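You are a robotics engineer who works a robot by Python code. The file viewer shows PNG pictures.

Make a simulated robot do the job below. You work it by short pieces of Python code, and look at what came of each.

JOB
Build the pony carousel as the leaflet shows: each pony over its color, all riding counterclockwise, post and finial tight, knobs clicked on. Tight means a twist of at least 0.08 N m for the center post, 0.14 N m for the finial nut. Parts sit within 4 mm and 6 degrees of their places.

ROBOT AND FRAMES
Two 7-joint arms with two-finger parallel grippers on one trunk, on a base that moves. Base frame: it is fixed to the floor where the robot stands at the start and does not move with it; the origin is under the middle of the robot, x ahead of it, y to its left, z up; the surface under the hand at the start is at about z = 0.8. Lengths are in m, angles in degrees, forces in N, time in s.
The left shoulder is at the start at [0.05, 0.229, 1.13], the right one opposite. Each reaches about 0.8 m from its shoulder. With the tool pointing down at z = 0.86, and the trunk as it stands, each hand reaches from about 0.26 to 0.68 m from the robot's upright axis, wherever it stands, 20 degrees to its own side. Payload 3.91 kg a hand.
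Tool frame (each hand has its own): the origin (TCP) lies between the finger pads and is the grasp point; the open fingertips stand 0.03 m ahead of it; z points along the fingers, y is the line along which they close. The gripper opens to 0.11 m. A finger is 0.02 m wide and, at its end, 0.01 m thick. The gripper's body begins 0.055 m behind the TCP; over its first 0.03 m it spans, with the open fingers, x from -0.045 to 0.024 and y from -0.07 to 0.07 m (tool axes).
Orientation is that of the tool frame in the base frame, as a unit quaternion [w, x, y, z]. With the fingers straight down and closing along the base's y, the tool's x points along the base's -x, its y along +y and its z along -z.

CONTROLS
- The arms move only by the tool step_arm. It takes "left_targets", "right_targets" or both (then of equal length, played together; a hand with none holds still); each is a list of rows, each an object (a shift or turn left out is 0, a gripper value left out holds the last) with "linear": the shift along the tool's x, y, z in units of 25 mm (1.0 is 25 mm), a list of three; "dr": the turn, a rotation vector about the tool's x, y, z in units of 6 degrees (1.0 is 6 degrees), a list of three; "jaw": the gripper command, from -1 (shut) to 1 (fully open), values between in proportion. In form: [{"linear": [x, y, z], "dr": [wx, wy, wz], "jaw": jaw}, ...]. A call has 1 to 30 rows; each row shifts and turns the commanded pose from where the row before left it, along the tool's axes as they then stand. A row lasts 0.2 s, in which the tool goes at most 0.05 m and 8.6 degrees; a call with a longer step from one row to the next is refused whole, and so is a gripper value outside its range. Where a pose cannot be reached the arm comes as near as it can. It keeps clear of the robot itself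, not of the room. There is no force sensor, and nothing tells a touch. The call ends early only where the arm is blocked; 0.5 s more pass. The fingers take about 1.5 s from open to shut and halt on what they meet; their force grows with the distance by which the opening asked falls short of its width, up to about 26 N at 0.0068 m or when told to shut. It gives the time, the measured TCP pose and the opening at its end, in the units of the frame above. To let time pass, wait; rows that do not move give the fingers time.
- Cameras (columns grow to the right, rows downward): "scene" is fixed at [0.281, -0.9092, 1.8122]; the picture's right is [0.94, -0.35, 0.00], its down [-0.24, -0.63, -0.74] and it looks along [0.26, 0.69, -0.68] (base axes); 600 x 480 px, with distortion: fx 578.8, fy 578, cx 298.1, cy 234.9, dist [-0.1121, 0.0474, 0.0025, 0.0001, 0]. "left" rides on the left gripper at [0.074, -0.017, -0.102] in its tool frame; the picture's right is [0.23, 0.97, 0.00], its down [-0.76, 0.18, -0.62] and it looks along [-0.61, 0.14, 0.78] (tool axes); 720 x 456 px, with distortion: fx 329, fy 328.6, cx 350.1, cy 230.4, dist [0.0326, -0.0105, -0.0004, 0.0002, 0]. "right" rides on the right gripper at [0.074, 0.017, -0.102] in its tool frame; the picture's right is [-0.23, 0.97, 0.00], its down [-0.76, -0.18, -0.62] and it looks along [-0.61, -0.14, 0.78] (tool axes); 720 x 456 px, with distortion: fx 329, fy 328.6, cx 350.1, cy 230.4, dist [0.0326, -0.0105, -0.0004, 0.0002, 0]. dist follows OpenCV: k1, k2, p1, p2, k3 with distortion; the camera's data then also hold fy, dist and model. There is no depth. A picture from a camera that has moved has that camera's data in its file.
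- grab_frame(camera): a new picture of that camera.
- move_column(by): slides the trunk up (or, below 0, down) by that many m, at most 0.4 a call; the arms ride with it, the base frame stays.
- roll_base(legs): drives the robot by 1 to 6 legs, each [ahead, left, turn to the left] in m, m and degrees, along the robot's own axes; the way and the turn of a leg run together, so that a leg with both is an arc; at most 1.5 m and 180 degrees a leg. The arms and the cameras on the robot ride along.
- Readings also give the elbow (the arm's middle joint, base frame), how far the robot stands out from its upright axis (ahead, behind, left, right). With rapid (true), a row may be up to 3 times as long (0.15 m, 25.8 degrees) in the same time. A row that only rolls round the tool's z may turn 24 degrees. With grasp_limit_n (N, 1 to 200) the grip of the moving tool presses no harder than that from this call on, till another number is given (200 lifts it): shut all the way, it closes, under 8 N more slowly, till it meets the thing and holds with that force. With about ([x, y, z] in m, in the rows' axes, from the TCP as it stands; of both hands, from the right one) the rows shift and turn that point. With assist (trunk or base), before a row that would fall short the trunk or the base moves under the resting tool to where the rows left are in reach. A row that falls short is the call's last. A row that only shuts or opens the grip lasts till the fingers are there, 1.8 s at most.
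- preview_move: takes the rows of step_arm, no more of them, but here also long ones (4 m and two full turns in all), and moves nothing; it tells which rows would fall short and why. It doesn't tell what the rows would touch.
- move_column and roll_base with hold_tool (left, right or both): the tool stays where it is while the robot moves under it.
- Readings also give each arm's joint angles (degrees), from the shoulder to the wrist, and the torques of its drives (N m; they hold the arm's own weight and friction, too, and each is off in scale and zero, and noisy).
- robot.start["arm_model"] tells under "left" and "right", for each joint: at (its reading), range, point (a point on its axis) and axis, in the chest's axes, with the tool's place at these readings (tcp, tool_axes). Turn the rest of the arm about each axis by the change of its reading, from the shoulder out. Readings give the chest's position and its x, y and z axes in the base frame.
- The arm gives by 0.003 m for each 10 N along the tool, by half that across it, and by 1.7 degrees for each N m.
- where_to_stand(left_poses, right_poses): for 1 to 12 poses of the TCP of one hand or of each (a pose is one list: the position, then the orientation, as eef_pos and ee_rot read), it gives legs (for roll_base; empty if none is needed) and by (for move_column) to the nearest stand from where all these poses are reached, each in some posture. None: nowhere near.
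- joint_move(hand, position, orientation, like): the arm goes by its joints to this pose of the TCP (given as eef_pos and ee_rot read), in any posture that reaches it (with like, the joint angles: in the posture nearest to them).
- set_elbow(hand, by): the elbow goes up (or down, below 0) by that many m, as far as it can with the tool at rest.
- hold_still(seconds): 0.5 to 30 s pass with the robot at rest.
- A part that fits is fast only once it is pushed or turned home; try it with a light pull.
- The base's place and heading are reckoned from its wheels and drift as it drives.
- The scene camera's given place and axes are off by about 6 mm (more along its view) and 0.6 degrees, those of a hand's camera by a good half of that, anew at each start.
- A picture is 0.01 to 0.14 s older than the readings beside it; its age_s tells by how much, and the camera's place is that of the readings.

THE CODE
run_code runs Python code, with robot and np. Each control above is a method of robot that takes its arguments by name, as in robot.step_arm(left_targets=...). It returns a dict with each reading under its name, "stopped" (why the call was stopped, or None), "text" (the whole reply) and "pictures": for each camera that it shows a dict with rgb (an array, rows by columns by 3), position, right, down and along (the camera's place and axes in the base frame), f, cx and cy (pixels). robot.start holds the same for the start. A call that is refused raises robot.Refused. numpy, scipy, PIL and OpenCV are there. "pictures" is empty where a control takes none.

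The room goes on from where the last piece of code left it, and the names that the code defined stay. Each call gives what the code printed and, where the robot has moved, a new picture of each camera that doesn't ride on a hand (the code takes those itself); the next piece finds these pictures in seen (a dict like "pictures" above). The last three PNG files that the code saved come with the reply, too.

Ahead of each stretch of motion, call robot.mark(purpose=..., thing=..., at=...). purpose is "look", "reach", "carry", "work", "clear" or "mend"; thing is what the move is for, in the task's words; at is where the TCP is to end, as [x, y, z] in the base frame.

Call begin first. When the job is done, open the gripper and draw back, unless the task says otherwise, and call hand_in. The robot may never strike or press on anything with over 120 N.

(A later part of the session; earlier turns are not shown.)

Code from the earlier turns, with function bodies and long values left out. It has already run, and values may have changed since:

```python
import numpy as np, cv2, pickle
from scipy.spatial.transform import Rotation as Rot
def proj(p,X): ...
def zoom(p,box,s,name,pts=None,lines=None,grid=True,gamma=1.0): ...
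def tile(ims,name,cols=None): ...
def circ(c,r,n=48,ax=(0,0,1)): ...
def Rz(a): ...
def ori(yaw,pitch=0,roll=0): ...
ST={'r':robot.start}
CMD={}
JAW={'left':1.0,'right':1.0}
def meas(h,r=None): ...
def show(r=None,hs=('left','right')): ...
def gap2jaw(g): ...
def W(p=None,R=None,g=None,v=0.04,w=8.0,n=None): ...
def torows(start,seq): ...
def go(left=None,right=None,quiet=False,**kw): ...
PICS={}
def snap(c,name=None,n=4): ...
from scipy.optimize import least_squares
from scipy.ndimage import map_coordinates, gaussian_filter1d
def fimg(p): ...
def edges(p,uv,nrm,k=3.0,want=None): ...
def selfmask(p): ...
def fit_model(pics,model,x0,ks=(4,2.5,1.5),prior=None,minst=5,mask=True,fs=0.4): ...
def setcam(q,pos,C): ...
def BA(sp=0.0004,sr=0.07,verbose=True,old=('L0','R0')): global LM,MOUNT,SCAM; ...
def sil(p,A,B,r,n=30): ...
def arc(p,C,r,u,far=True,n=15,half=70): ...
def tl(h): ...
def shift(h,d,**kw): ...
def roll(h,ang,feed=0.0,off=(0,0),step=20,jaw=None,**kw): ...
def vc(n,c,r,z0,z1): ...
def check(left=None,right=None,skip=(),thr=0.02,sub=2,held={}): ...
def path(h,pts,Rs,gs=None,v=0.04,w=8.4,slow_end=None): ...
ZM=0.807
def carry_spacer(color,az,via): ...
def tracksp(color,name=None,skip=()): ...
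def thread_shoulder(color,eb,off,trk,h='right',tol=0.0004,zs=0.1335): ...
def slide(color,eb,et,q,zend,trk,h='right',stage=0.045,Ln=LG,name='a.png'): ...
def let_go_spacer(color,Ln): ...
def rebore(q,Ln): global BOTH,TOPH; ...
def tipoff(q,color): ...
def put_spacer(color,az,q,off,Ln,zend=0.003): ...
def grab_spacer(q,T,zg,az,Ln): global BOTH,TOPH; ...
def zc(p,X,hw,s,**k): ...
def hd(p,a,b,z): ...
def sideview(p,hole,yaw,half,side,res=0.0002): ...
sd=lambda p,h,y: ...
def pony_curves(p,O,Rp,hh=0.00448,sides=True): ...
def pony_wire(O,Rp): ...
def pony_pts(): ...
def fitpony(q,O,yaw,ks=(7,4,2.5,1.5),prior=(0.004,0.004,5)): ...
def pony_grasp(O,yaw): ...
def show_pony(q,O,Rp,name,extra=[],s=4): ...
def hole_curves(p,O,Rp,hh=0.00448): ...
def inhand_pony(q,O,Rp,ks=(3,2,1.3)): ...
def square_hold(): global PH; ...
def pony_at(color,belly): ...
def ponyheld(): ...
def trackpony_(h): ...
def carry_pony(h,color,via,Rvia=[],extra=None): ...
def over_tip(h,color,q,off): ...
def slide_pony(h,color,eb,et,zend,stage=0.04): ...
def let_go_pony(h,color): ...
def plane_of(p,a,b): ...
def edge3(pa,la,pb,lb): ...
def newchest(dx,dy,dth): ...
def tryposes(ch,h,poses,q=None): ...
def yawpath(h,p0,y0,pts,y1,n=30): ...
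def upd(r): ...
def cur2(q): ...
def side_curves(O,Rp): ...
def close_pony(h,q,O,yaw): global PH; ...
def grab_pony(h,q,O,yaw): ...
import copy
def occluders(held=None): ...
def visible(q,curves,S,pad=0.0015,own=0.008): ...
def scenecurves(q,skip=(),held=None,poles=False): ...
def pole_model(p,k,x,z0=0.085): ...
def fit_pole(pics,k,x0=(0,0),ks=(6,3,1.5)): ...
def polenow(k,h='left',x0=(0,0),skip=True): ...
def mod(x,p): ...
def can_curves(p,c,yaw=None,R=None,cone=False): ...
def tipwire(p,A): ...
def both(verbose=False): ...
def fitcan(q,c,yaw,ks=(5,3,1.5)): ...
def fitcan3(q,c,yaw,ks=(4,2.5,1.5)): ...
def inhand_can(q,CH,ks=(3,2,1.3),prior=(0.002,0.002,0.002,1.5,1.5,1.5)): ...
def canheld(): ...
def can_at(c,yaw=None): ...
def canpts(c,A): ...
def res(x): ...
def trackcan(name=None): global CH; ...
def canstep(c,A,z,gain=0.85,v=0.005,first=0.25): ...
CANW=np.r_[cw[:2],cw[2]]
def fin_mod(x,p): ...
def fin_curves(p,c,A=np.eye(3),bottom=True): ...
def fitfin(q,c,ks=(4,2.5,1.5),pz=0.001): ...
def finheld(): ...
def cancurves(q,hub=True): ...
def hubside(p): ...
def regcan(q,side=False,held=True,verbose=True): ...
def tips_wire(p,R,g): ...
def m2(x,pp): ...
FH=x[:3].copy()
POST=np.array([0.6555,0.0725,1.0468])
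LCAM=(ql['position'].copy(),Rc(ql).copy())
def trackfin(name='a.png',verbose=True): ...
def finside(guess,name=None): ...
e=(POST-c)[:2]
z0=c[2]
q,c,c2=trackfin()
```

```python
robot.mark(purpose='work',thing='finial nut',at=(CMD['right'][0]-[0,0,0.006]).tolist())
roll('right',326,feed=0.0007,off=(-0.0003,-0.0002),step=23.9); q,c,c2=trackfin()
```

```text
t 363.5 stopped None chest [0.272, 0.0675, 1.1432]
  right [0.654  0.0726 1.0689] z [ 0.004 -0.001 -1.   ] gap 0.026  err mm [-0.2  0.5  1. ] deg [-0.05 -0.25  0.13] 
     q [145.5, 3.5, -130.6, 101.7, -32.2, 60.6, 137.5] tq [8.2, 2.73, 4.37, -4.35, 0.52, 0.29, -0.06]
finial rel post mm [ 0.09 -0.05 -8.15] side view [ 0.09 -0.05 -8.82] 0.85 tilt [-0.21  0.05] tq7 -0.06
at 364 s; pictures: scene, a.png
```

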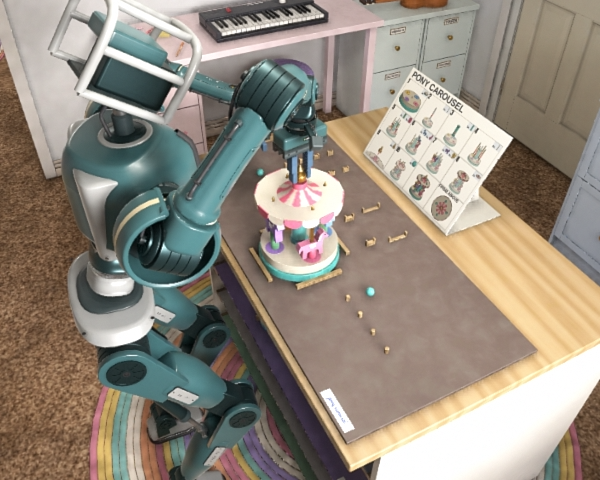

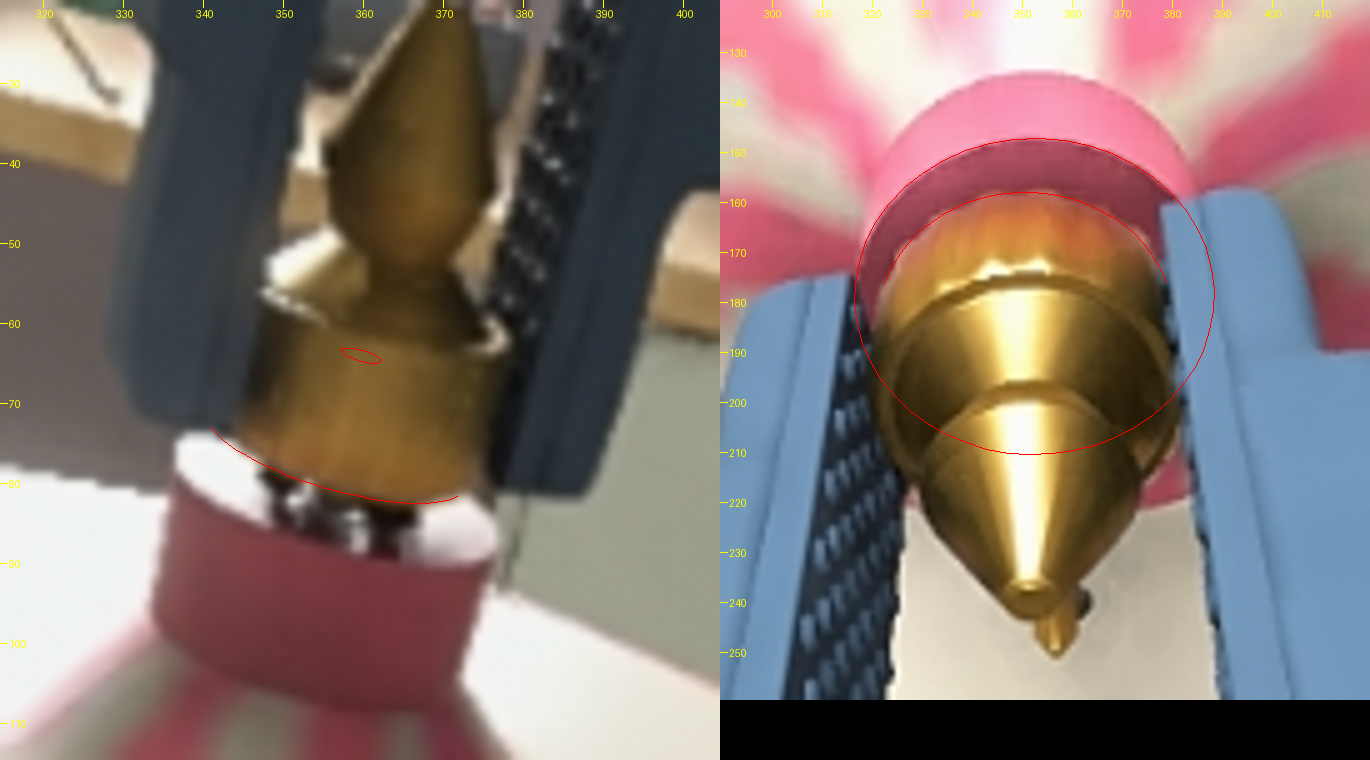

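```python
def stroke2(h,back,fwd,feed,gopen,lift=0.0,step=23.9,**kw):
    nb=int(np.ceil(back/step)); nf=int(np.ceil(fwd/step)); jo=gap2jaw(gopen)
    rows=[{'jaw':jo}]+[{'linear':[0,0,-lift/nb/0.025],'dr':[0,0,-back/nb/6]}]*nb+[{'jaw':-1.0}]+[{'linear':[0,0,feed/nf/0.025],'dr':[0,0,fwd/nf/6]}]*nf
    r=upd(robot.step_arm(**{h+'_targets':rows},**kw)); p,R=CMD[h]; CMD[h]=(p+R[:,2]*(feed-lift),R@Rz(fwd-back)); JAW[h]=-1.0; show(r,[h]); return r
def canyaw():
    """canopy's turn and shift as the resting left camera sees it"""
    q=snap('left'); setcam(q,*LCAM)
    def f(x,p):
        c=CANW+[x[0],x[1],0]; A=Rz(5.1+x[2]); out=[]
        for a in (90,112.5,135,157.5):
            v=c+0.1023*A@Rz(a)[:,0]; out.append(np.linspace(v-[0,0,0.001],v-[0,0,0.008],6))
        for a in (0,90,180): t=c+0.066*A@Rz(a)[:,0]; out+=sil(p,t+[0,0,0.001],t+[0,0,0.006],0.003,4)
        return out
    return q
Lref=snap('left'); Sref=snap('scene')
def shiftof(a,b,box):
    A=cv2.cvtColor(a['rgb'],cv2.COLOR_RGB2GRAY).astype(np.float32); B=cv2.cvtColor(b['rgb'],cv2.COLOR_RGB2GRAY).astype(np.float32); x0,y0,x1,y1=box
    M=np.array([[1,0,x0],[0,1,y0]],np.float32)
    try: cc,M=cv2.findTransformECC(A[y0:y1,x0:x1],B,M,cv2.MOTION_TRANSLATION,(3,100,1e-5),None,3)
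    except Exception as e: return None
    return (M[:,2]-[x0,y0]).round(2),round(cc,2)
def spin():
    q=snap('left'); print('  left-cam shift px: canopy corner',shiftof(Lref,q,(340,180,368,205)),'yellow pony',shiftof(Lref,q,(340,228,375,265)),'background',shiftof(Lref,q,(470,120,520,200)))
    return q
stroke2('right',322,322,0.0018,0.037,lift=0.002,grasp_limit_n=15); FH[2]=0.0313+0.001; q,c,c2=trackfin(); spin();
```

```text
t 371.3 stopped None chest [0.2721, 0.0674, 1.1431]
  right [0.6546 0.0722 1.0692] z [ 0.002 -0.001 -1.   ] gap 0.0257  err mm [0.4 0.1 1.1] deg [-0.07 -0.09 -0.19] 
     q [144.1, 4.8, -129.0, 101.8, -34.6, 61.7, 139.4] tq [8.58, 2.43, 5.56, -4.67, 0.4, 0.14, -0.04]
finial rel post mm [ 0.55 -1.33 -9.47] side view [ 0.55 -1.33 -9.85] 0.75 tilt [-0.13  0.07] tq7 -0.04
  left-cam shift px: canopy corner (array([ 0.  , -0.25]), 1.0) yellow pony (array([-0.08, -0.18]), 1.0) background (array([-0.16, -0.01]), 0.99)
at 371 s; pictures: scene, a.png
```

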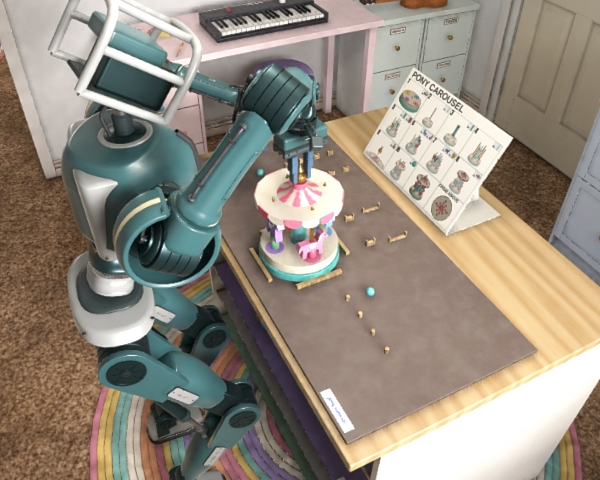

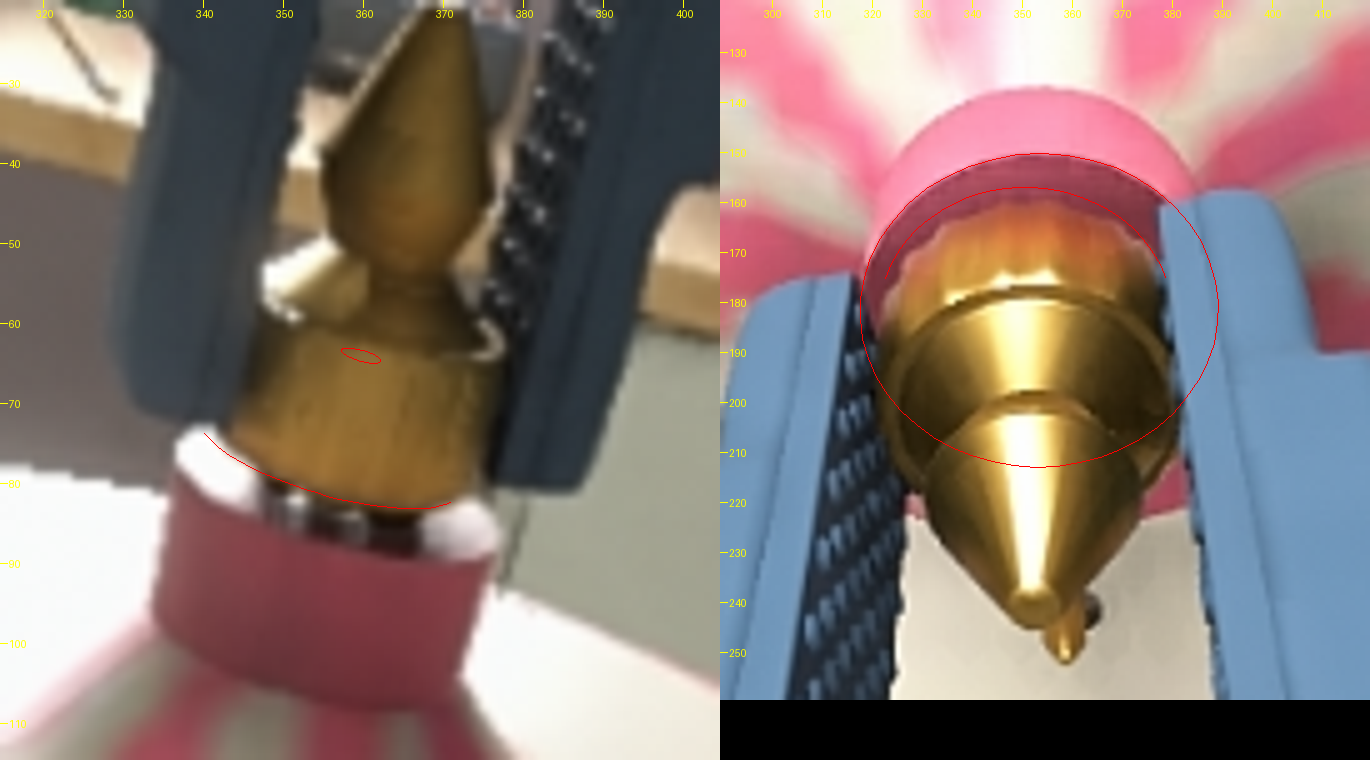

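```python
Lprev=snap('left')
def sunk():
    global Lprev
    q=spin(); s=shiftof(Lprev,q,(352,30,378,62)); print('  finial shift px',s,'-> mm',None if s is None else round(s[0][1]/1.29,2)); Lprev=q; return None if s is None else s[0][1]/1.29
for i in range(2):
    stroke2('right',322,322,0.0009,0.037,lift=0.0003 if i==0 else 0.0); d=sunk(); q,c,c2=trackfin()
    if d is None or d<0.6: break
```

```text
t 379.0 stopped None chest [0.272, 0.0675, 1.1433]
  right [0.6547 0.0726 1.0678] z [ 0.002 -0.001 -1.   ] gap 0.0257  err mm [0.5 0.5 0.3] deg [-0.07 -0.09 -0.35] 
     q [143.8, 4.9, -128.9, 101.8, -35.0, 61.6, 139.9] tq [7.71, 2.72, 4.44, -3.99, 0.51, 0.39, 0.07]
  left-cam shift px: canopy corner (array([-0.13, -0.56]), 1.0) yellow pony (array([-0.18, -0.34]), 1.0) background (array([-0.15,  0.  ]), 0.99)
  finial shift px (array([-0.16,  0.95]), 0.96) -> mm 0.74
finial rel post mm [  0.31  -0.64 -10.67] side view [  0.31  -0.64 -10.53] 0.8 tilt [-0.16  0.05] tq7 0.07
t 386.8 stopped None chest [0.2719, 0.0674, 1.1428]
  right [0.6541 0.0721 1.0663] z [-0.006  0.002 -1.   ] gap 0.0257  err mm [-0.1 -0.  -0.3] deg [0.12 0.34 0.06] 
     q [142.3, 5.8, -127.5, 101.7, -36.7, 62.4, 140.8] tq [9.08, 3.47, 4.44, -4.51, 0.08, -0.09, 0.09]
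  left-cam shift px: canopy corner (array([-0.23, -0.3 ]), 1.0) yellow pony (array([-0.12, -0.14]), 1.0) background (array([-0.13, -0.01]), 0.99)
  finial shift px (array([-0.59,  0.85]), 0.96) -> mm 0.66
finial rel post mm [  0.3    0.21 -12.49] side view [  0.3    0.21 -13.65] 1.0 tilt [ 0.25 -0.19] tq7 0.09
at 387 s; pictures: scene, a.png
```

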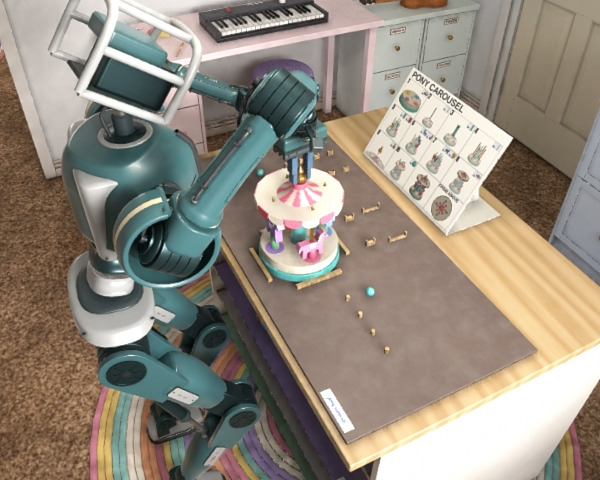

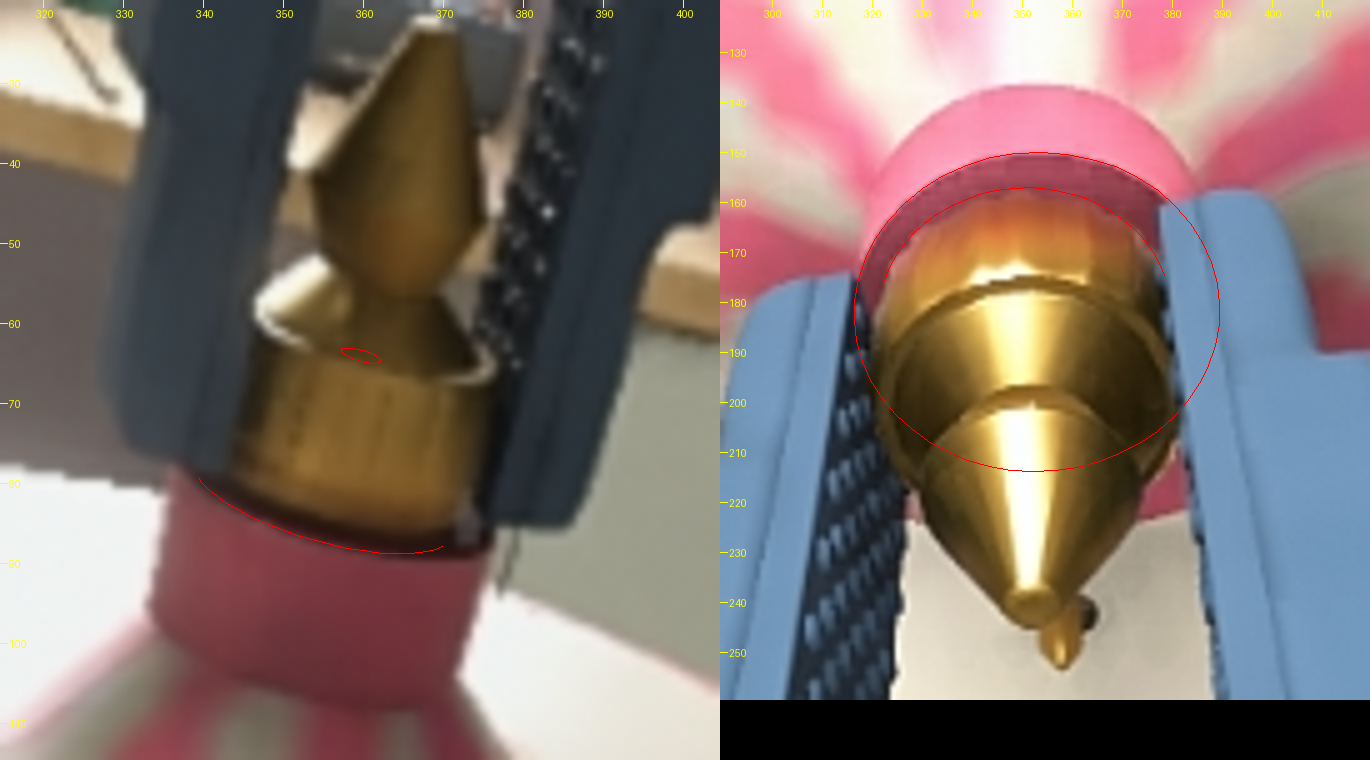

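```python
a=copy.deepcopy(PICS['Lf3']); setcam(a,*LCAM); b=snap('left'); setcam(b,*LCAM)
p3=copy.deepcopy(PICS['Rf3']); regcan(p3,verbose=False); cA=p3['T'][0]+p3['T'][1]@np.array([-0.0003,-0.0002,0.0313])
def prof(p,c,r,az=90):
    zs=np.arange(-0.004,0.022,0.00025); I=fimg(p); out=0
    for da in (-12,-6,0,6,12):
        uv=proj(p,c+Rz(az+da)[:,0]*r+np.outer(zs,[0,0,1])); out=out+np.stack([map_coordinates(I[...,k],[uv[:,1],uv[:,0]],order=1) for k in range(3)],-1)/5
    return zs,out
zs,pa=prof(a,cA,0.0135); zs,pb=prof(b,np.r_[POST[:2],CANW[2]+0.035],0.0135)
for z,u,v in list(zip(zs,pa,pb))[::2]: print('%5.1f'%(z*1e3),u.round(),v.round())
zoom(b,(335,50,385,100),16,'a.png')
```

```text
-4.0 [153. 121.  78.] [126.  57.  65.]
 -3.5 [153. 120.  76.] [127.  58.  66.]
 -3.0 [152. 119.  75.] [127.  59.  66.]
 -2.5 [151. 118.  75.] [126.  60.  67.]
 -2.0 [153. 120.  77.] [122.  60.  66.]
 -1.5 [163. 132.  89.] [111.  56.  61.]
 -1.0 [185. 154. 112.] [89. 45. 47.]
 -0.5 [197. 164. 120.] [66. 32. 32.]
  0.0 [175. 140.  92.] [50. 25. 21.]
  0.5 [152. 113.  62.] [46. 26. 18.]
  1.0 [143. 103.  48.] [54. 33. 20.]
  1.5 [142. 102.  45.] [69. 46. 26.]
  2.0 [141. 102.  44.] [85. 58. 32.]
  2.5 [139. 101.  44.] [97. 67. 35.]
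  3.0 [136.  99.  43.] [104.  72.  35.]
  3.5 [134.  98.  43.] [111.  76.  36.]
  4.0 [131.  96.  42.] [118.  82.  38.]
  4.5 [129.  95.  41.] [127.  90.  42.]
  5.0 [128.  95.  41.] [133.  96.  45.]
  5.5 [129.  95.  42.] [137.  99.  46.]
  6.0 [128.  95.  42.] [138. 100.  46.]
  6.5 [128.  95.  42.] [137. 100.  46.]
  7.0 [127.  95.  42.] [136.  99.  45.]
  7.5 [126.  94.  42.] [134.  98.  45.]
  8.0 [126.  95.  42.] [133.  97.  44.]
  8.5 [126.  95.  43.] [131.  96.  44.]
  9.0 [127.  96.  43.] [130.  95.  44.]
  9.5 [127.  96.  43.] [128.  94.  43.]
 10.0 [126.  96.  43.] [127.  94.  43.]
 10.5 [126.  95.  42.] [126.  93.  43.]
 11.0 [126.  95.  43.] [126.  94.  43.]
 11.5 [125.  94.  42.] [127.  94.  44.]
 12.0 [125.  94.  43.] [127.  94.  44.]
 12.5 [124.  94.  44.] [126.  93.  43.]
 13.0 [121.  93.  45.] [125.  93.  43.]
 13.5 [110.  83.  40.] [125.  93.  44.]
 14.0 [94. 69. 31.] [126.  94.  46.]
 14.5 [84. 61. 25.] [123.  93.  47.]
 15.0 [78. 57. 23.] [113.  85.  43.]
 15.5 [74. 53. 21.] [98. 72. 34.]
 16.0 [71. 50. 20.] [88. 65. 29.]
 16.5 [69. 49. 19.] [84. 62. 29.]
 17.0 [68. 48. 19.] [82. 61. 29.]
 17.5 [67. 47. 18.] [80. 60. 28.]
 18.0 [67. 47. 19.] [79. 59. 28.]
 18.5 [66. 47. 19.] [78. 58. 27.]
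 19.0 [65. 46. 17.] [78. 58. 27.]
 19.5 [68. 48. 18.] [78. 58. 28.]
 20.0 [74. 53. 20.] [76. 57. 27.]
 20.5 [80. 57. 23.] [74. 55. 26.]
 21.0 [86. 62. 25.] [71. 52. 24.]
 21.5 [89. 64. 26.] [70. 50. 22.]
at 387 s; pictures: a.png
```

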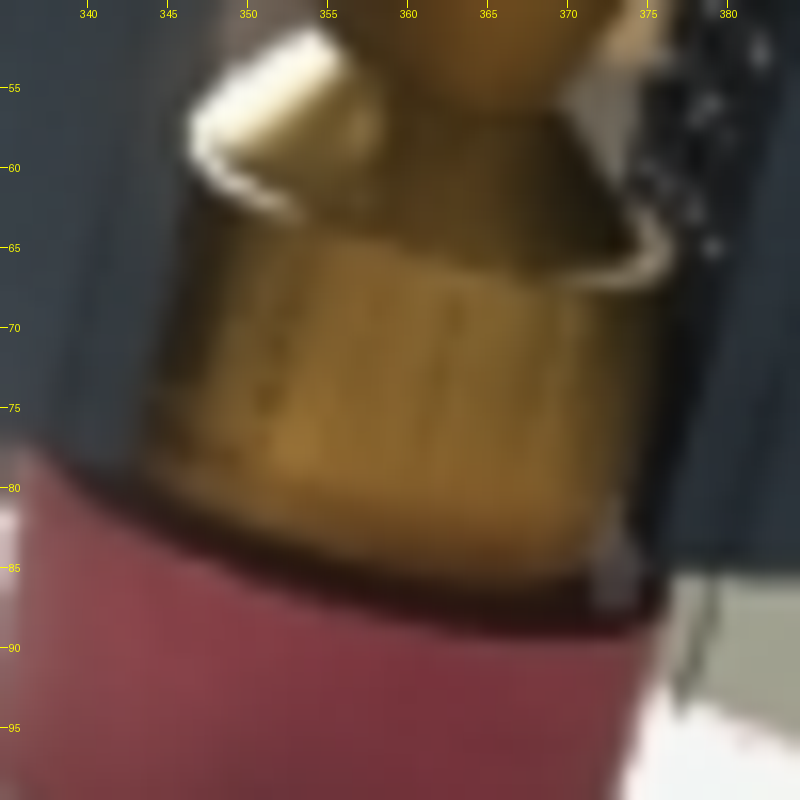

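```python
def gapnow():
    b=snap('left'); setcam(b,*LCAM); zs,pb=prof(b,np.r_[POST[:2],CANW[2]+0.035],0.0135); g=np.gradient(pb[:,0]); m=(zs>0.011)&(zs<0.019); w=np.clip(-g,0,None)*m; w=np.clip(w-0.4*w.max(),0,None); top=(w*zs).sum()/w.sum()
    m=(zs>-0.0035)&(zs<0.0005); w=np.clip(-g,0,None)*m; w=np.clip(w-0.4*w.max(),0,None); hub=(w*zs).sum()/max(w.sum(),1e-9)
    print('  ring %.2f hub edge %.2f gap %.2f mm'%(top*1e3,hub*1e3,(top-hub-0.01375-0.0009)*1e3)); return top-hub-0.01375-0.0009
gapnow()
stroke2('right',322,322,0.0009,0.037,lift=0.0016); d=sunk(); gapnow(); q,c,c2=trackfin()
```

```text
ring 15.25 hub edge -0.93 gap 1.53 mm
t 394.5 stopped None chest [0.2721, 0.0674, 1.1428]
  right [0.6538 0.0716 1.0665] z [ 0.001  0.002 -1.   ] gap 0.0257  err mm [-0.4 -0.5 -0.8] deg [ 0.09 -0.07 -0.35] 
     q [142.1, 6.1, -127.2, 101.9, -37.4, 62.5, 141.8] tq [8.33, 1.47, 4.86, -3.13, 0.47, -0.09, 0.08]
  left-cam shift px: canopy corner (array([-0.15, -0.43]), 1.0) yellow pony (array([-0.13, -0.26]), 1.0) background (array([-0.1 , -0.03]), 0.99)
  finial shift px (array([0.31, 0.88]), 0.97) -> mm 0.68
  ring 14.41 hub edge -0.90 gap 0.66 mm
finial rel post mm [  0.13  -0.32 -12.3 ] side view [  0.13  -0.32 -13.79] 1.0 tilt [-0.08 -0.14] tq7 0.08
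at 394 s; pictures: scene, a.png
```

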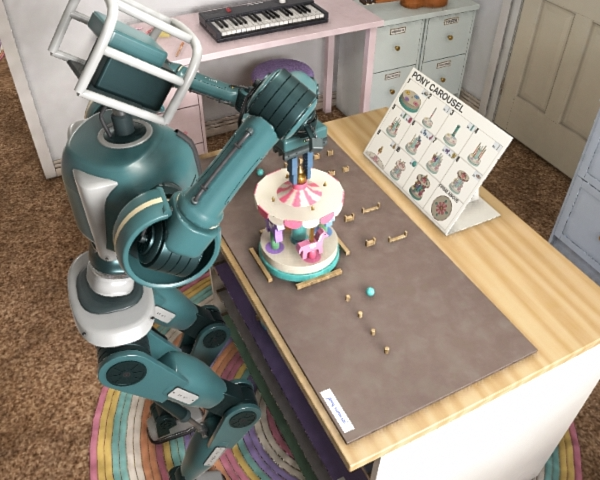

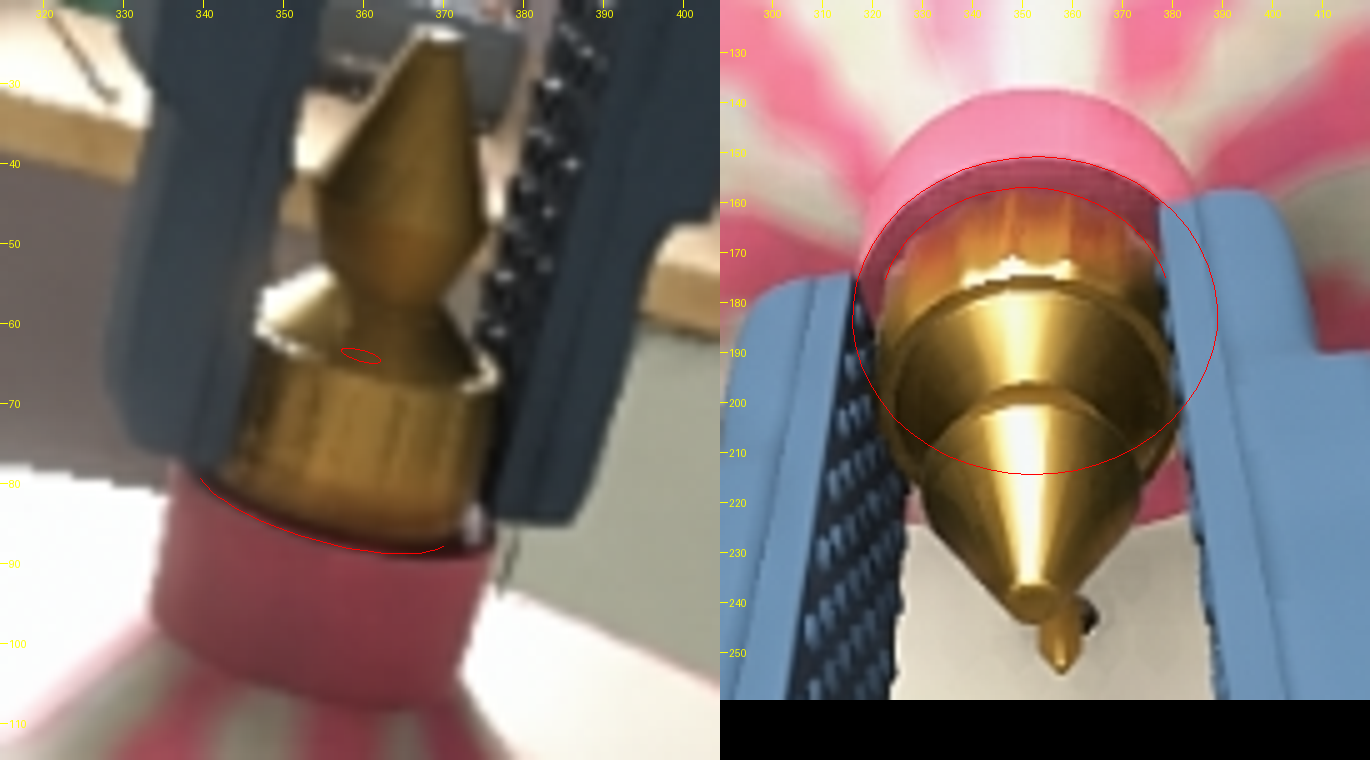

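```python
def tq7(h='right',n=4):
    v=[ST['r'][h+'_joint torques'][6]]
    for i in range(n): v.append(upd(robot.hold_still(seconds=0.5))[h+'_joint torques'][6])
    return np.mean(v),v
def spun():
    q=snap('left',n=2); a=shiftof(Lref,q,(340,180,368,205)); b=shiftof(Lref,q,(340,228,375,265)); return (None if a is None else a[0][0]),(None if b is None else b[0][0])
def rollq(h,ang,feed=0.0):
    n=int(np.ceil(abs(ang)/23.9)); r=upd(robot.step_arm(**{h+'_targets':[{'linear':[0,0,feed/n/0.025],'dr':[0,0,ang/n/6]}]*n})); p,R=CMD[h]; CMD[h]=(p+R[:,2]*feed,R@Rz(ang)); return r
stroke2('right',322,140,0.0005,0.037,lift=0.0); tot=140; print(spun()); TQ=[]
while tot<320:
    r=rollq('right',23,0.00008); tot+=23; t=r['right_joint torques'][6]; s=spun(); TQ.append(t)
    err=np.degrees(Rot.from_matrix(meas('right')[1]@CMD['right'][1].T).as_rotvec())[2]
    print(tot,'tq7',t,'spin px',s,'lag deg %.2f'%err,'gap',r['right_finger_gap'],r['stopped'])
    if abs(t-0.04)>0.125 or s[0] is None or abs(s[0])>1.2 or r['stopped']: break
gapnow(); q,c,c2=trackfin()
```

```text
t 400.4 stopped None chest [0.2718, 0.0678, 1.1431]
  right [0.6538 0.0724 1.0659] z [-0.003  0.002 -1.   ] gap 0.0258  err mm [-0.4  0.3 -0.9] deg [0.14 0.18 0.42] 
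     q [116.3, 16.7, -98.4, 101.8, -65.3, 84.7, -22.8] tq [9.02, 2.4, 5.94, -2.52, 0.05, 0.37, 0.45]
(np.float64(-0.58), np.float64(-0.42))
163 tq7 0.37 spin px (np.float64(-0.45), np.float64(-0.31)) lag deg 0.27 gap 0.0264 None
  ring 14.10 hub edge -1.06 gap 0.51 mm
finial rel post mm [ -0.31  -0.93 -13.03] side view [ -0.31  -0.93 -14.21] 1.0 tilt [ 0.08 -0.2 ] tq7 0.37
at 401 s; pictures: scene, a.png
```

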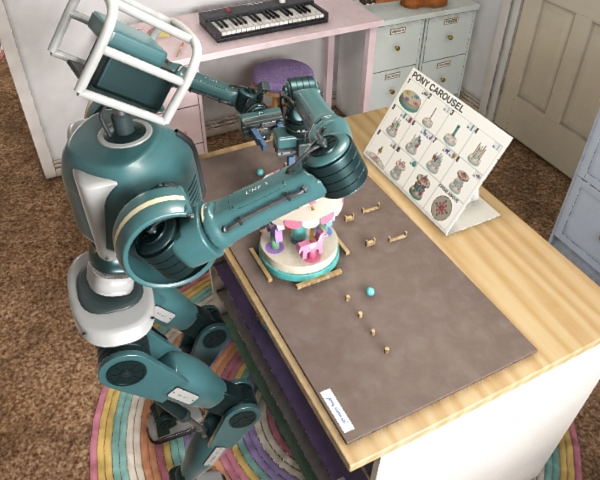

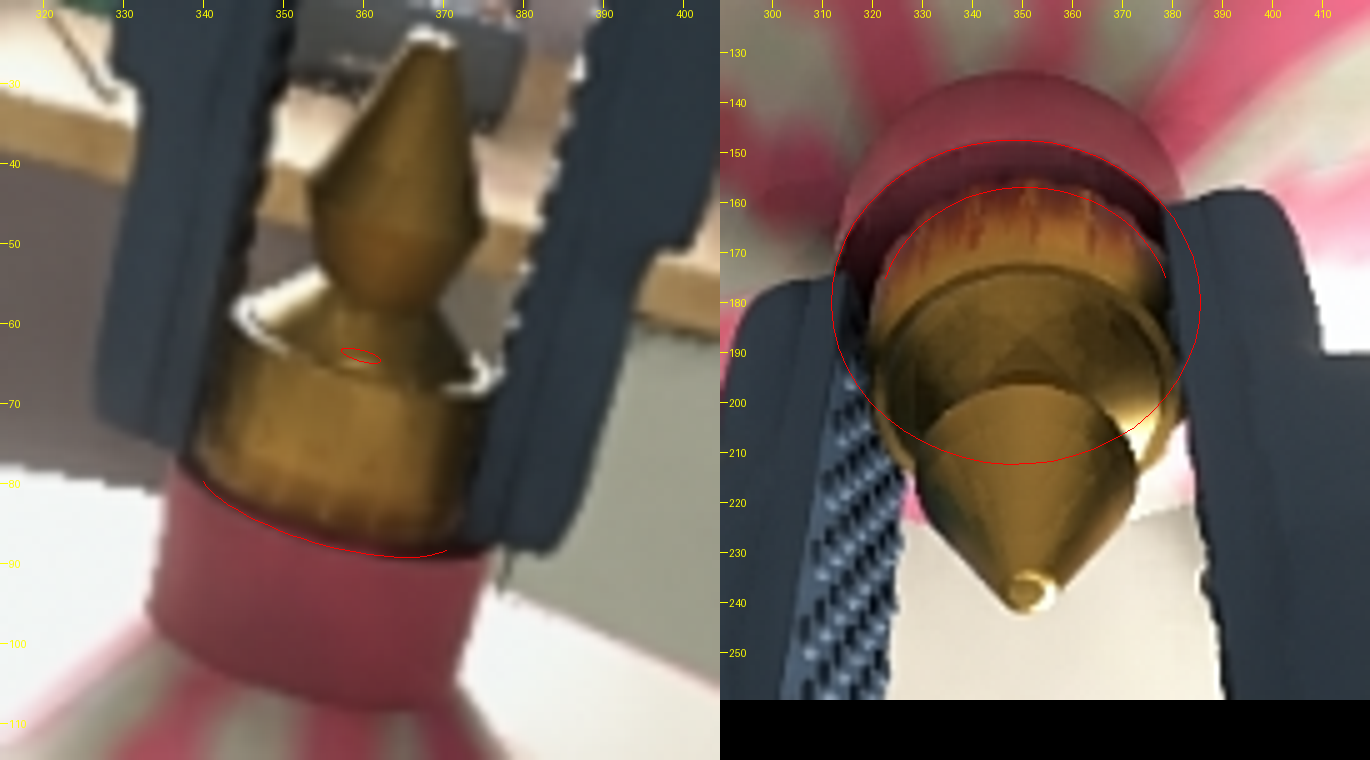

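```python
robot.mark(purpose='clear',thing='finial nut',at=[0.66,0.0,1.085])
go(right=[W(g=0.042)],quiet=True,grasp_limit_n=200); print('tq7 after release',ST['r']['right_joint torques'][6],spun())
vc('finial',POST,0.0137,1.03,1.05); vc('finialtop',POST,0.009,1.05,1.076)
tl('right'); p0,R0=CMD['right']; print(np.degrees(np.arctan2(R0[1,1],R0[0,1]))-90)
Rk=ori(-160,0); KA=np.r_[LM['kA'][:2],ZM]
wr=path('right',[p0-R0[:,0]*0.028+[0,0,0.012],[0.68,-0.04,1.075],[0.745,-0.105,1.0],KA+[0,0,0.10],KA+[0,0,0.078]],[(1,R0),(0.8,Rk)],v=0.032)
ok=check(right=wr); print(ok,robot.preview_move(right_targets=torows(CMD['right'],wr))['text']); assert ok
robot.mark(purpose='reach',thing='knob',at=(KA+[0,0,0.035]).tolist())
go(right=wr); qr=snap('right','RkA'); ql=snap('left','Lfin')
u=proj(qr,LM['kA']); zoom(qr,(u[0]-40,u[1]-40,u[0]+40,u[1]+40),10,'a.png'); zoom(ql,(220,10,470,230),5,'b.png')
```

```text
tq7 after release -0.01 (np.float64(-0.39), np.float64(-0.2))
-96.84117638619139
right rows 12 ik err 0.0000 q end [ 104.   37. -122.   96.  -80.   66.   34.] min margin [ 48.  44.  25.  36.  84.  29. 138.]
  close: {'r:finial': (0.0064, 0, 'f+t'), 'r:canopyhub': (0.0075, 0, 'f+t'), 'r:finialtop': (0.011, 0, 'f+'), 'r:post': (0.017, 0, 'f+t')}
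True every row is in reach
t 404.7 stopped None chest [0.2719, 0.0675, 1.1427]
  right [ 0.7592 -0.1189  0.8845] z [ 0.  0. -1.] gap 0.0414  err mm [-0.9 -2.5 -0.5] deg [ 0.    0.   -0.08] 
     q [104.4, 38.0, -122.7, 96.2, -80.3, 65.6, 34.5] tq [10.95, -0.83, 7.26, -1.8, -0.07, -0.14, -0.06]
at 405 s; pictures: scene, a.png, b.png
```

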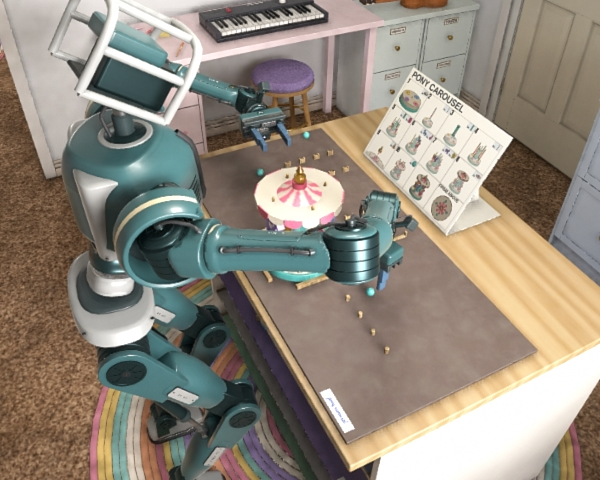

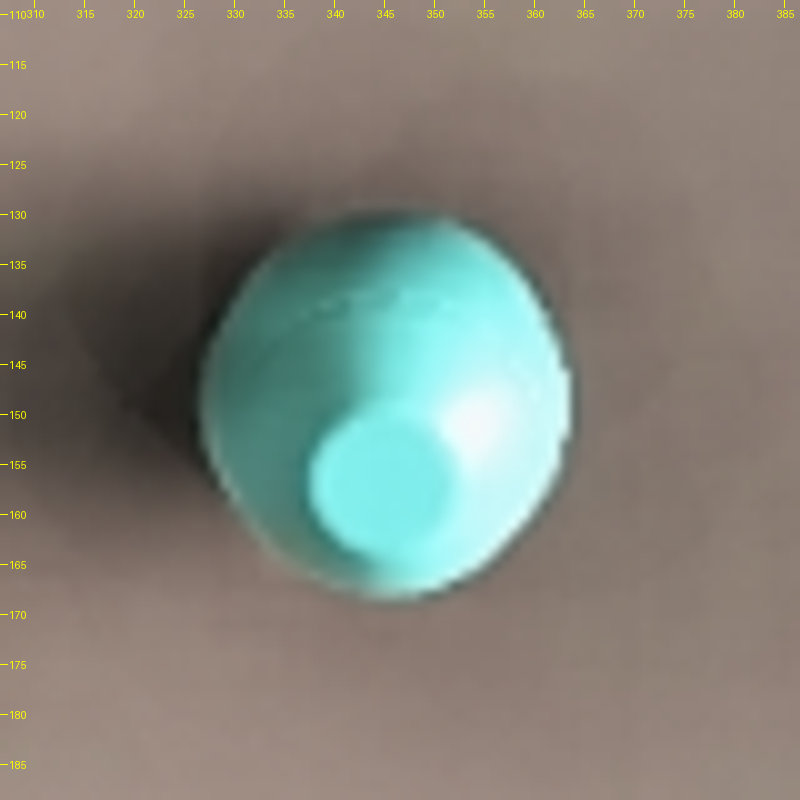

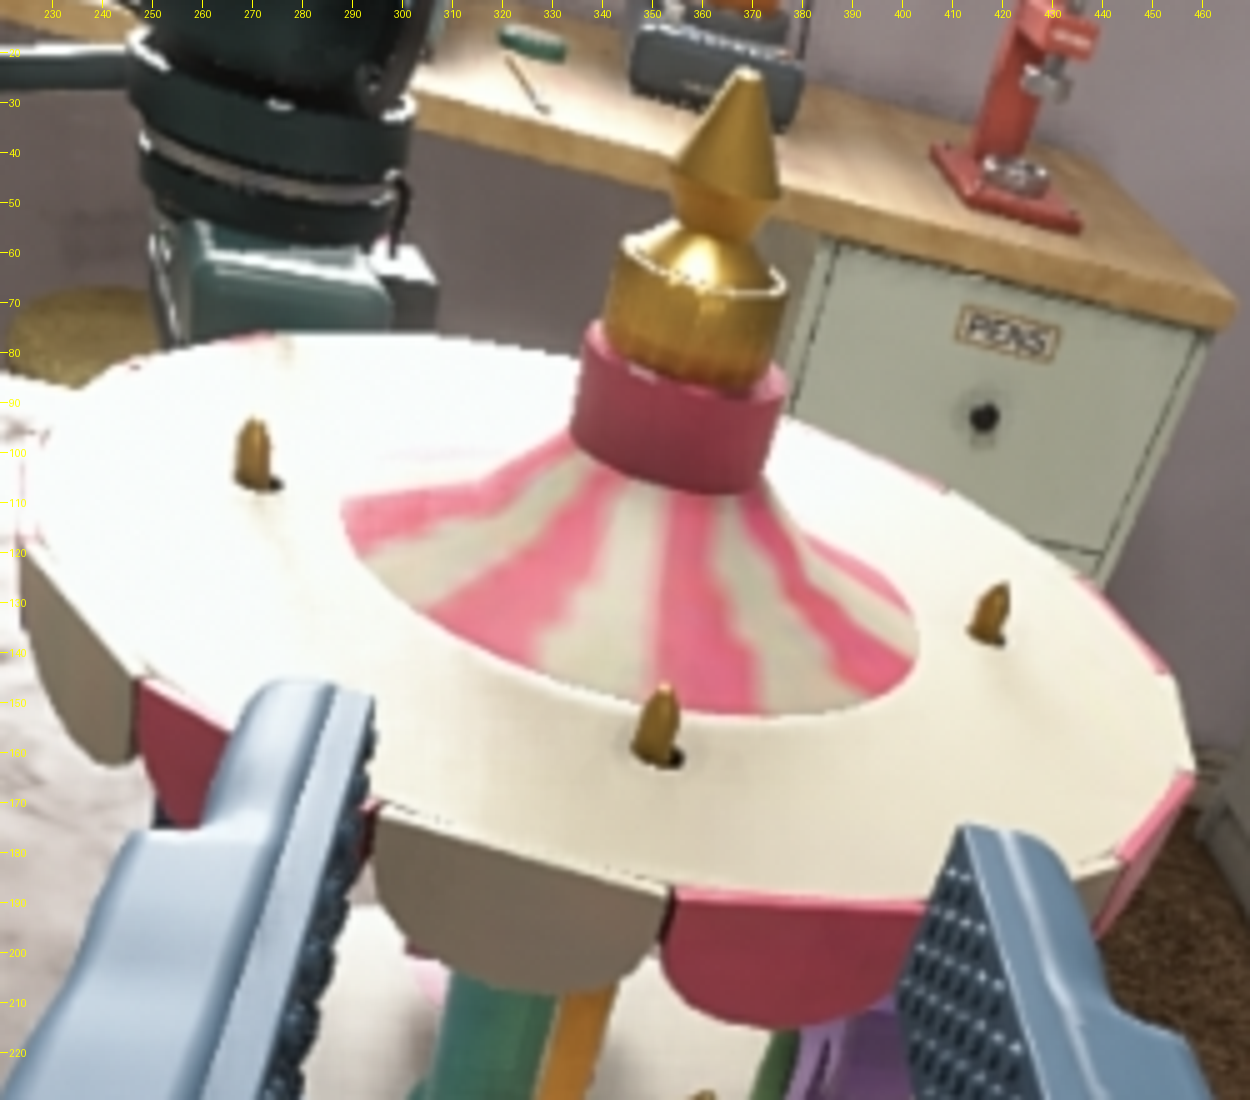

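```python
KZ=np.array([0,0.003,0.006,0.0095,0.013,0.0165,0.020]); KR=np.array([0.0062,0.0085,0.0098,0.0103,0.0095,0.0075,0.004])
def knob_pts(c,z=(0,0,1),kz=None,kr=None):
    kz=KZ if kz is None else kz; kr=KR if kr is None else kr; z=np.array(z,float)
    return np.concatenate([circ(c+z*a,b,72,z)[:-1] for a,b in zip(kz,kr)])
def hull_samples(uv,n=60):
    H=cv2.convexHull(uv.astype(np.float32))[:,0].astype(float); H=np.r_[H,H[:1]]; s=np.r_[0,np.cumsum(np.linalg.norm(np.diff(H,axis=0),axis=1))]; t=np.linspace(0,s[-1],n,endpoint=False)
    P=np.c_[np.interp(t,s,H[:,0]),np.interp(t,s,H[:,1])]; T=np.roll(P,-1,0)-np.roll(P,1,0); N=np.c_[T[:,1],-T[:,0]]; N/=np.linalg.norm(N,axis=1)[:,None]
    if ((P-P.mean(0))*N).sum()<0: N=-N
    return P,N
def tealedge(p,P,N,k):
    I=fimg(p); s=np.arange(-k-1,k+1.01,0.25); pts=P[:,None]+s[None,:,None]*N[:,None]
    v=np.stack([map_coordinates(I[...,c],[pts[...,1],pts[...,0]],order=1,mode='nearest') for c in range(3)],-1); t=v[...,1]-v[...,0]
    g=-gaussian_filter1d(t,1.5,axis=1,order=1)*4; gi=g.copy(); gi[:,:4]=0; gi[:,-4:]=0; i=np.clip(gi.argmax(1),4,len(s)-5); idx=i[:,None]+np.arange(-4,5); w=np.take_along_axis(g,idx,1); st=w[:,4].copy(); w=np.maximum(w-0.5*st[:,None],0)+1e-9
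    return (w*s[idx]).sum(1)/w.sum(1),st
def fit_hull(pics,model,x0,prior,ks=(5,2.5,1.5),top=None,masks=None):
    x=np.array(x0,float); xi=x.copy()
    for k in ks:
        T=[]
        for i,p in enumerate(pics):
            P,N=hull_samples(proj(p,model(x,i))); off,st=tealedge(p,P,N,k); m=selfmask(p) if masks is None or masks[i] is None else masks[i]; ij=np.clip(np.round(P).astype(int),0,np.array(m.shape[::-1])-1); ok=(st>3)&(m[ij[:,1],ij[:,0]]==0); E=P+off[:,None]*N; t=None
            L=None if top is None else top(x,i)
            if L is not None:
                uv=proj(p,L); n=uv-uv.mean(0); n/=np.linalg.norm(n,axis=1)[:,None]; o2,s2=edges(p,uv,n,min(k,2.5)); t=(uv+o2[:,None]*n,n,s2>5)
            T.append((E[ok],N[ok],t))
        def res(x,raw=False):
            r=[]
            for i,(p,(E,N,t)) in enumerate(zip(pics,T)):
                r.append((E*N).sum(1)-(N@proj(p,model(x,i)).T).max(1))
                if t is not None: r.append(((t[0]-proj(p,top(x,i)))*t[1]).sum(1)[t[2]])
            r=np.concatenate(r)
            if raw: return r
            f=0.4 if k<3 else 1.0; return np.r_[np.sign(r)*f*np.sqrt(np.log1p((r/f)**2)),0.5*(x-xi)/np.array(prior)]
        x=least_squares(res,x,x_scale=np.array(prior)).x
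    r=res(x,True); return x,dict(n=len(r),mad=round(float(np.median(np.abs(r))),2),inl=round(float((np.abs(r)<0.7).mean()),2))
def hullim(p,pts,extra=[],half=36,s=8):
    uv=proj(p,pts); P,_=hull_samples(uv); u=uv.mean(0); return zoom(p,(int(u[0]-half),int(u[1]-half),int(u[0]+half),int(u[1]+half)),s,None,lines=[np.r_[P,P[:1]]]+[proj(p,L) for L in extra])
KP=[('RkA','kA',1),('Rfin','kA',1),('Lblue','kB',1),('Lpur','kD',0),('Lt1','kC',0),('Rt1','kB',0),('La2','kA',0)]; pics=[PICS[k] for k,_,_ in KP]
def cen(x,i): return np.r_[LM[KP[i][1]][:2]+x[8+2*i:10+2*i],0.808]
mod=lambda x,i:knob_pts(cen(x,i),kz=KZ*x[7]/0.02,kr=x[:7]); top=lambda x,i:circ(cen(x,i)+[0,0,x[7]],x[6],24)[:-1] if KP[i][2] else None
x,info=fit_hull(pics,mod,np.r_[KR,0.02,np.zeros(2*len(KP))],[0.001]*7+[0.002]+[0.004]*(2*len(KP)),ks=(6,3,2,1.5),top=top); print((x*1e3).round(2),info)
tile([hullim(p,mod(x,i),[top(x,i)] if KP[i][2] else [],half=28,s=7) for i,p in enumerate(pics)],'a.png',4)
```

```text
[ 5.51  7.88  9.24  9.79  9.5   7.42  3.84 17.4  -0.59  1.04 -0.61  2.1  -0.57  1.11 -0.13  1.7  -0.29  2.23  3.86  5.79  1.11 -7.05] {'n': 487, 'mad': 0.22, 'inl': 0.91}
at 405 s; pictures: a.png
```

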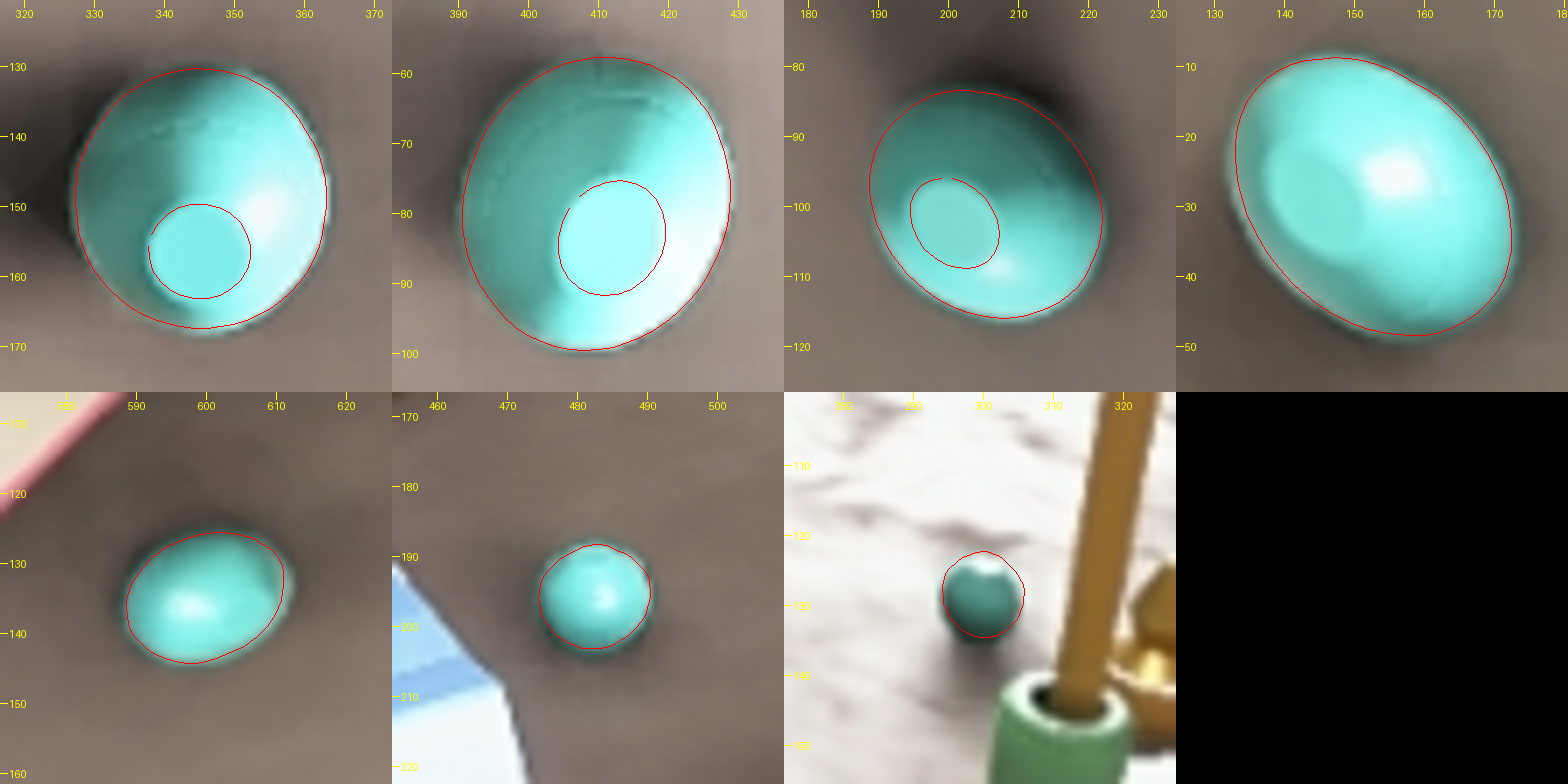

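```python
KR=x[:7].copy(); KZ=KZ*x[7]/0.02; KH=x[7]; KB=0.808
for i,(k,n,_) in enumerate(KP[:5]): print(n,cen(x,i))
KPOS={'kA':cen(x,0),'kB':cen(x,2),'kD':cen(x,3),'kC':cen(x,4)}
def fitknob(q,c,ks=(6,3,1.5),pz=0.0007,z=(0,0,1)):
    z=np.array(z,float); x,info=fit_hull([q],lambda x,i:knob_pts(c+x,z),np.zeros(3),[0.004,0.004,pz],ks=ks,top=lambda x,i:circ(c+x+z*KH,KR[6],24,z)[:-1]); c=c+x; p,R=q['T']
    print('knob',c.round(4),'in tool',(R.T@(c-p)*1e3).round(2),info); return c,info
def knobim(q,c,z=(0,0,1),half=45,s=7): z=np.array(z,float); return hullim(q,knob_pts(c,z),[circ(c+z*KH,KR[6],24,z)],half,s)
def grab_knob(h,q,c,R):
    CMD[h]=q['T']; tcp=lambda c,d:c+[0,0,d]-R[:,2]*0.0245+[0,0,0.0085]
    go(**{h:[W(tcp(c,0.014),R,g=0.032,v=0.016),W(tcp(c,0.0015),v=0.007)]},quiet=True)
    q=snap(h); c,info=fitknob(q,c); assert info['inl']>0.6; p,Rn=q['T']; CMD[h]=q['T']; d=tcp(c,0)-p; assert np.abs(d).max()<0.006,d
    go(**{h:[W(p+d*0.85,R,g=0.025)]},quiet=True); r=go(**{h:[W(g=0.0)]},quiet=True); print('gap',r[h+'_finger_gap'])
    q=snap(h); p,Rn=q['T']; CMD[h]=q['T']; c,info=fitknob(q,c,ks=(4,2.5,1.5)); knobim(q,c).save('a.png'); return q,c,(Rn.T@(c-p),Rn.T@np.array([0,0,1.]))
q,c,KHD=grab_knob('right',qr,KPOS['kA'],Rk); print(KHD)
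```

```text
kA [ 0.7595 -0.1153  0.808 ]
kA [ 0.7595 -0.1143  0.808 ]
kB [0.8117 0.2262 0.808 ]
kD [0.8669 0.5638 0.808 ]
kC [0.6657 0.4226 0.808 ]
knob [ 0.7594 -0.1154  0.8083] in tool [-2.23  0.82 34.17] {'n': 82, 'mad': 0.4, 'inl': 0.76}
gap 0.0179
knob [ 0.7593 -0.1146  0.8093] in tool [-0.    0.12 32.21] {'n': 48, 'mad': 0.38, 'inl': 0.75}
(array([-0.    ,  0.0001,  0.0322]), array([ 0.0003, -0.0011, -1.    ]))
at 407 s; pictures: scene, a.png
```

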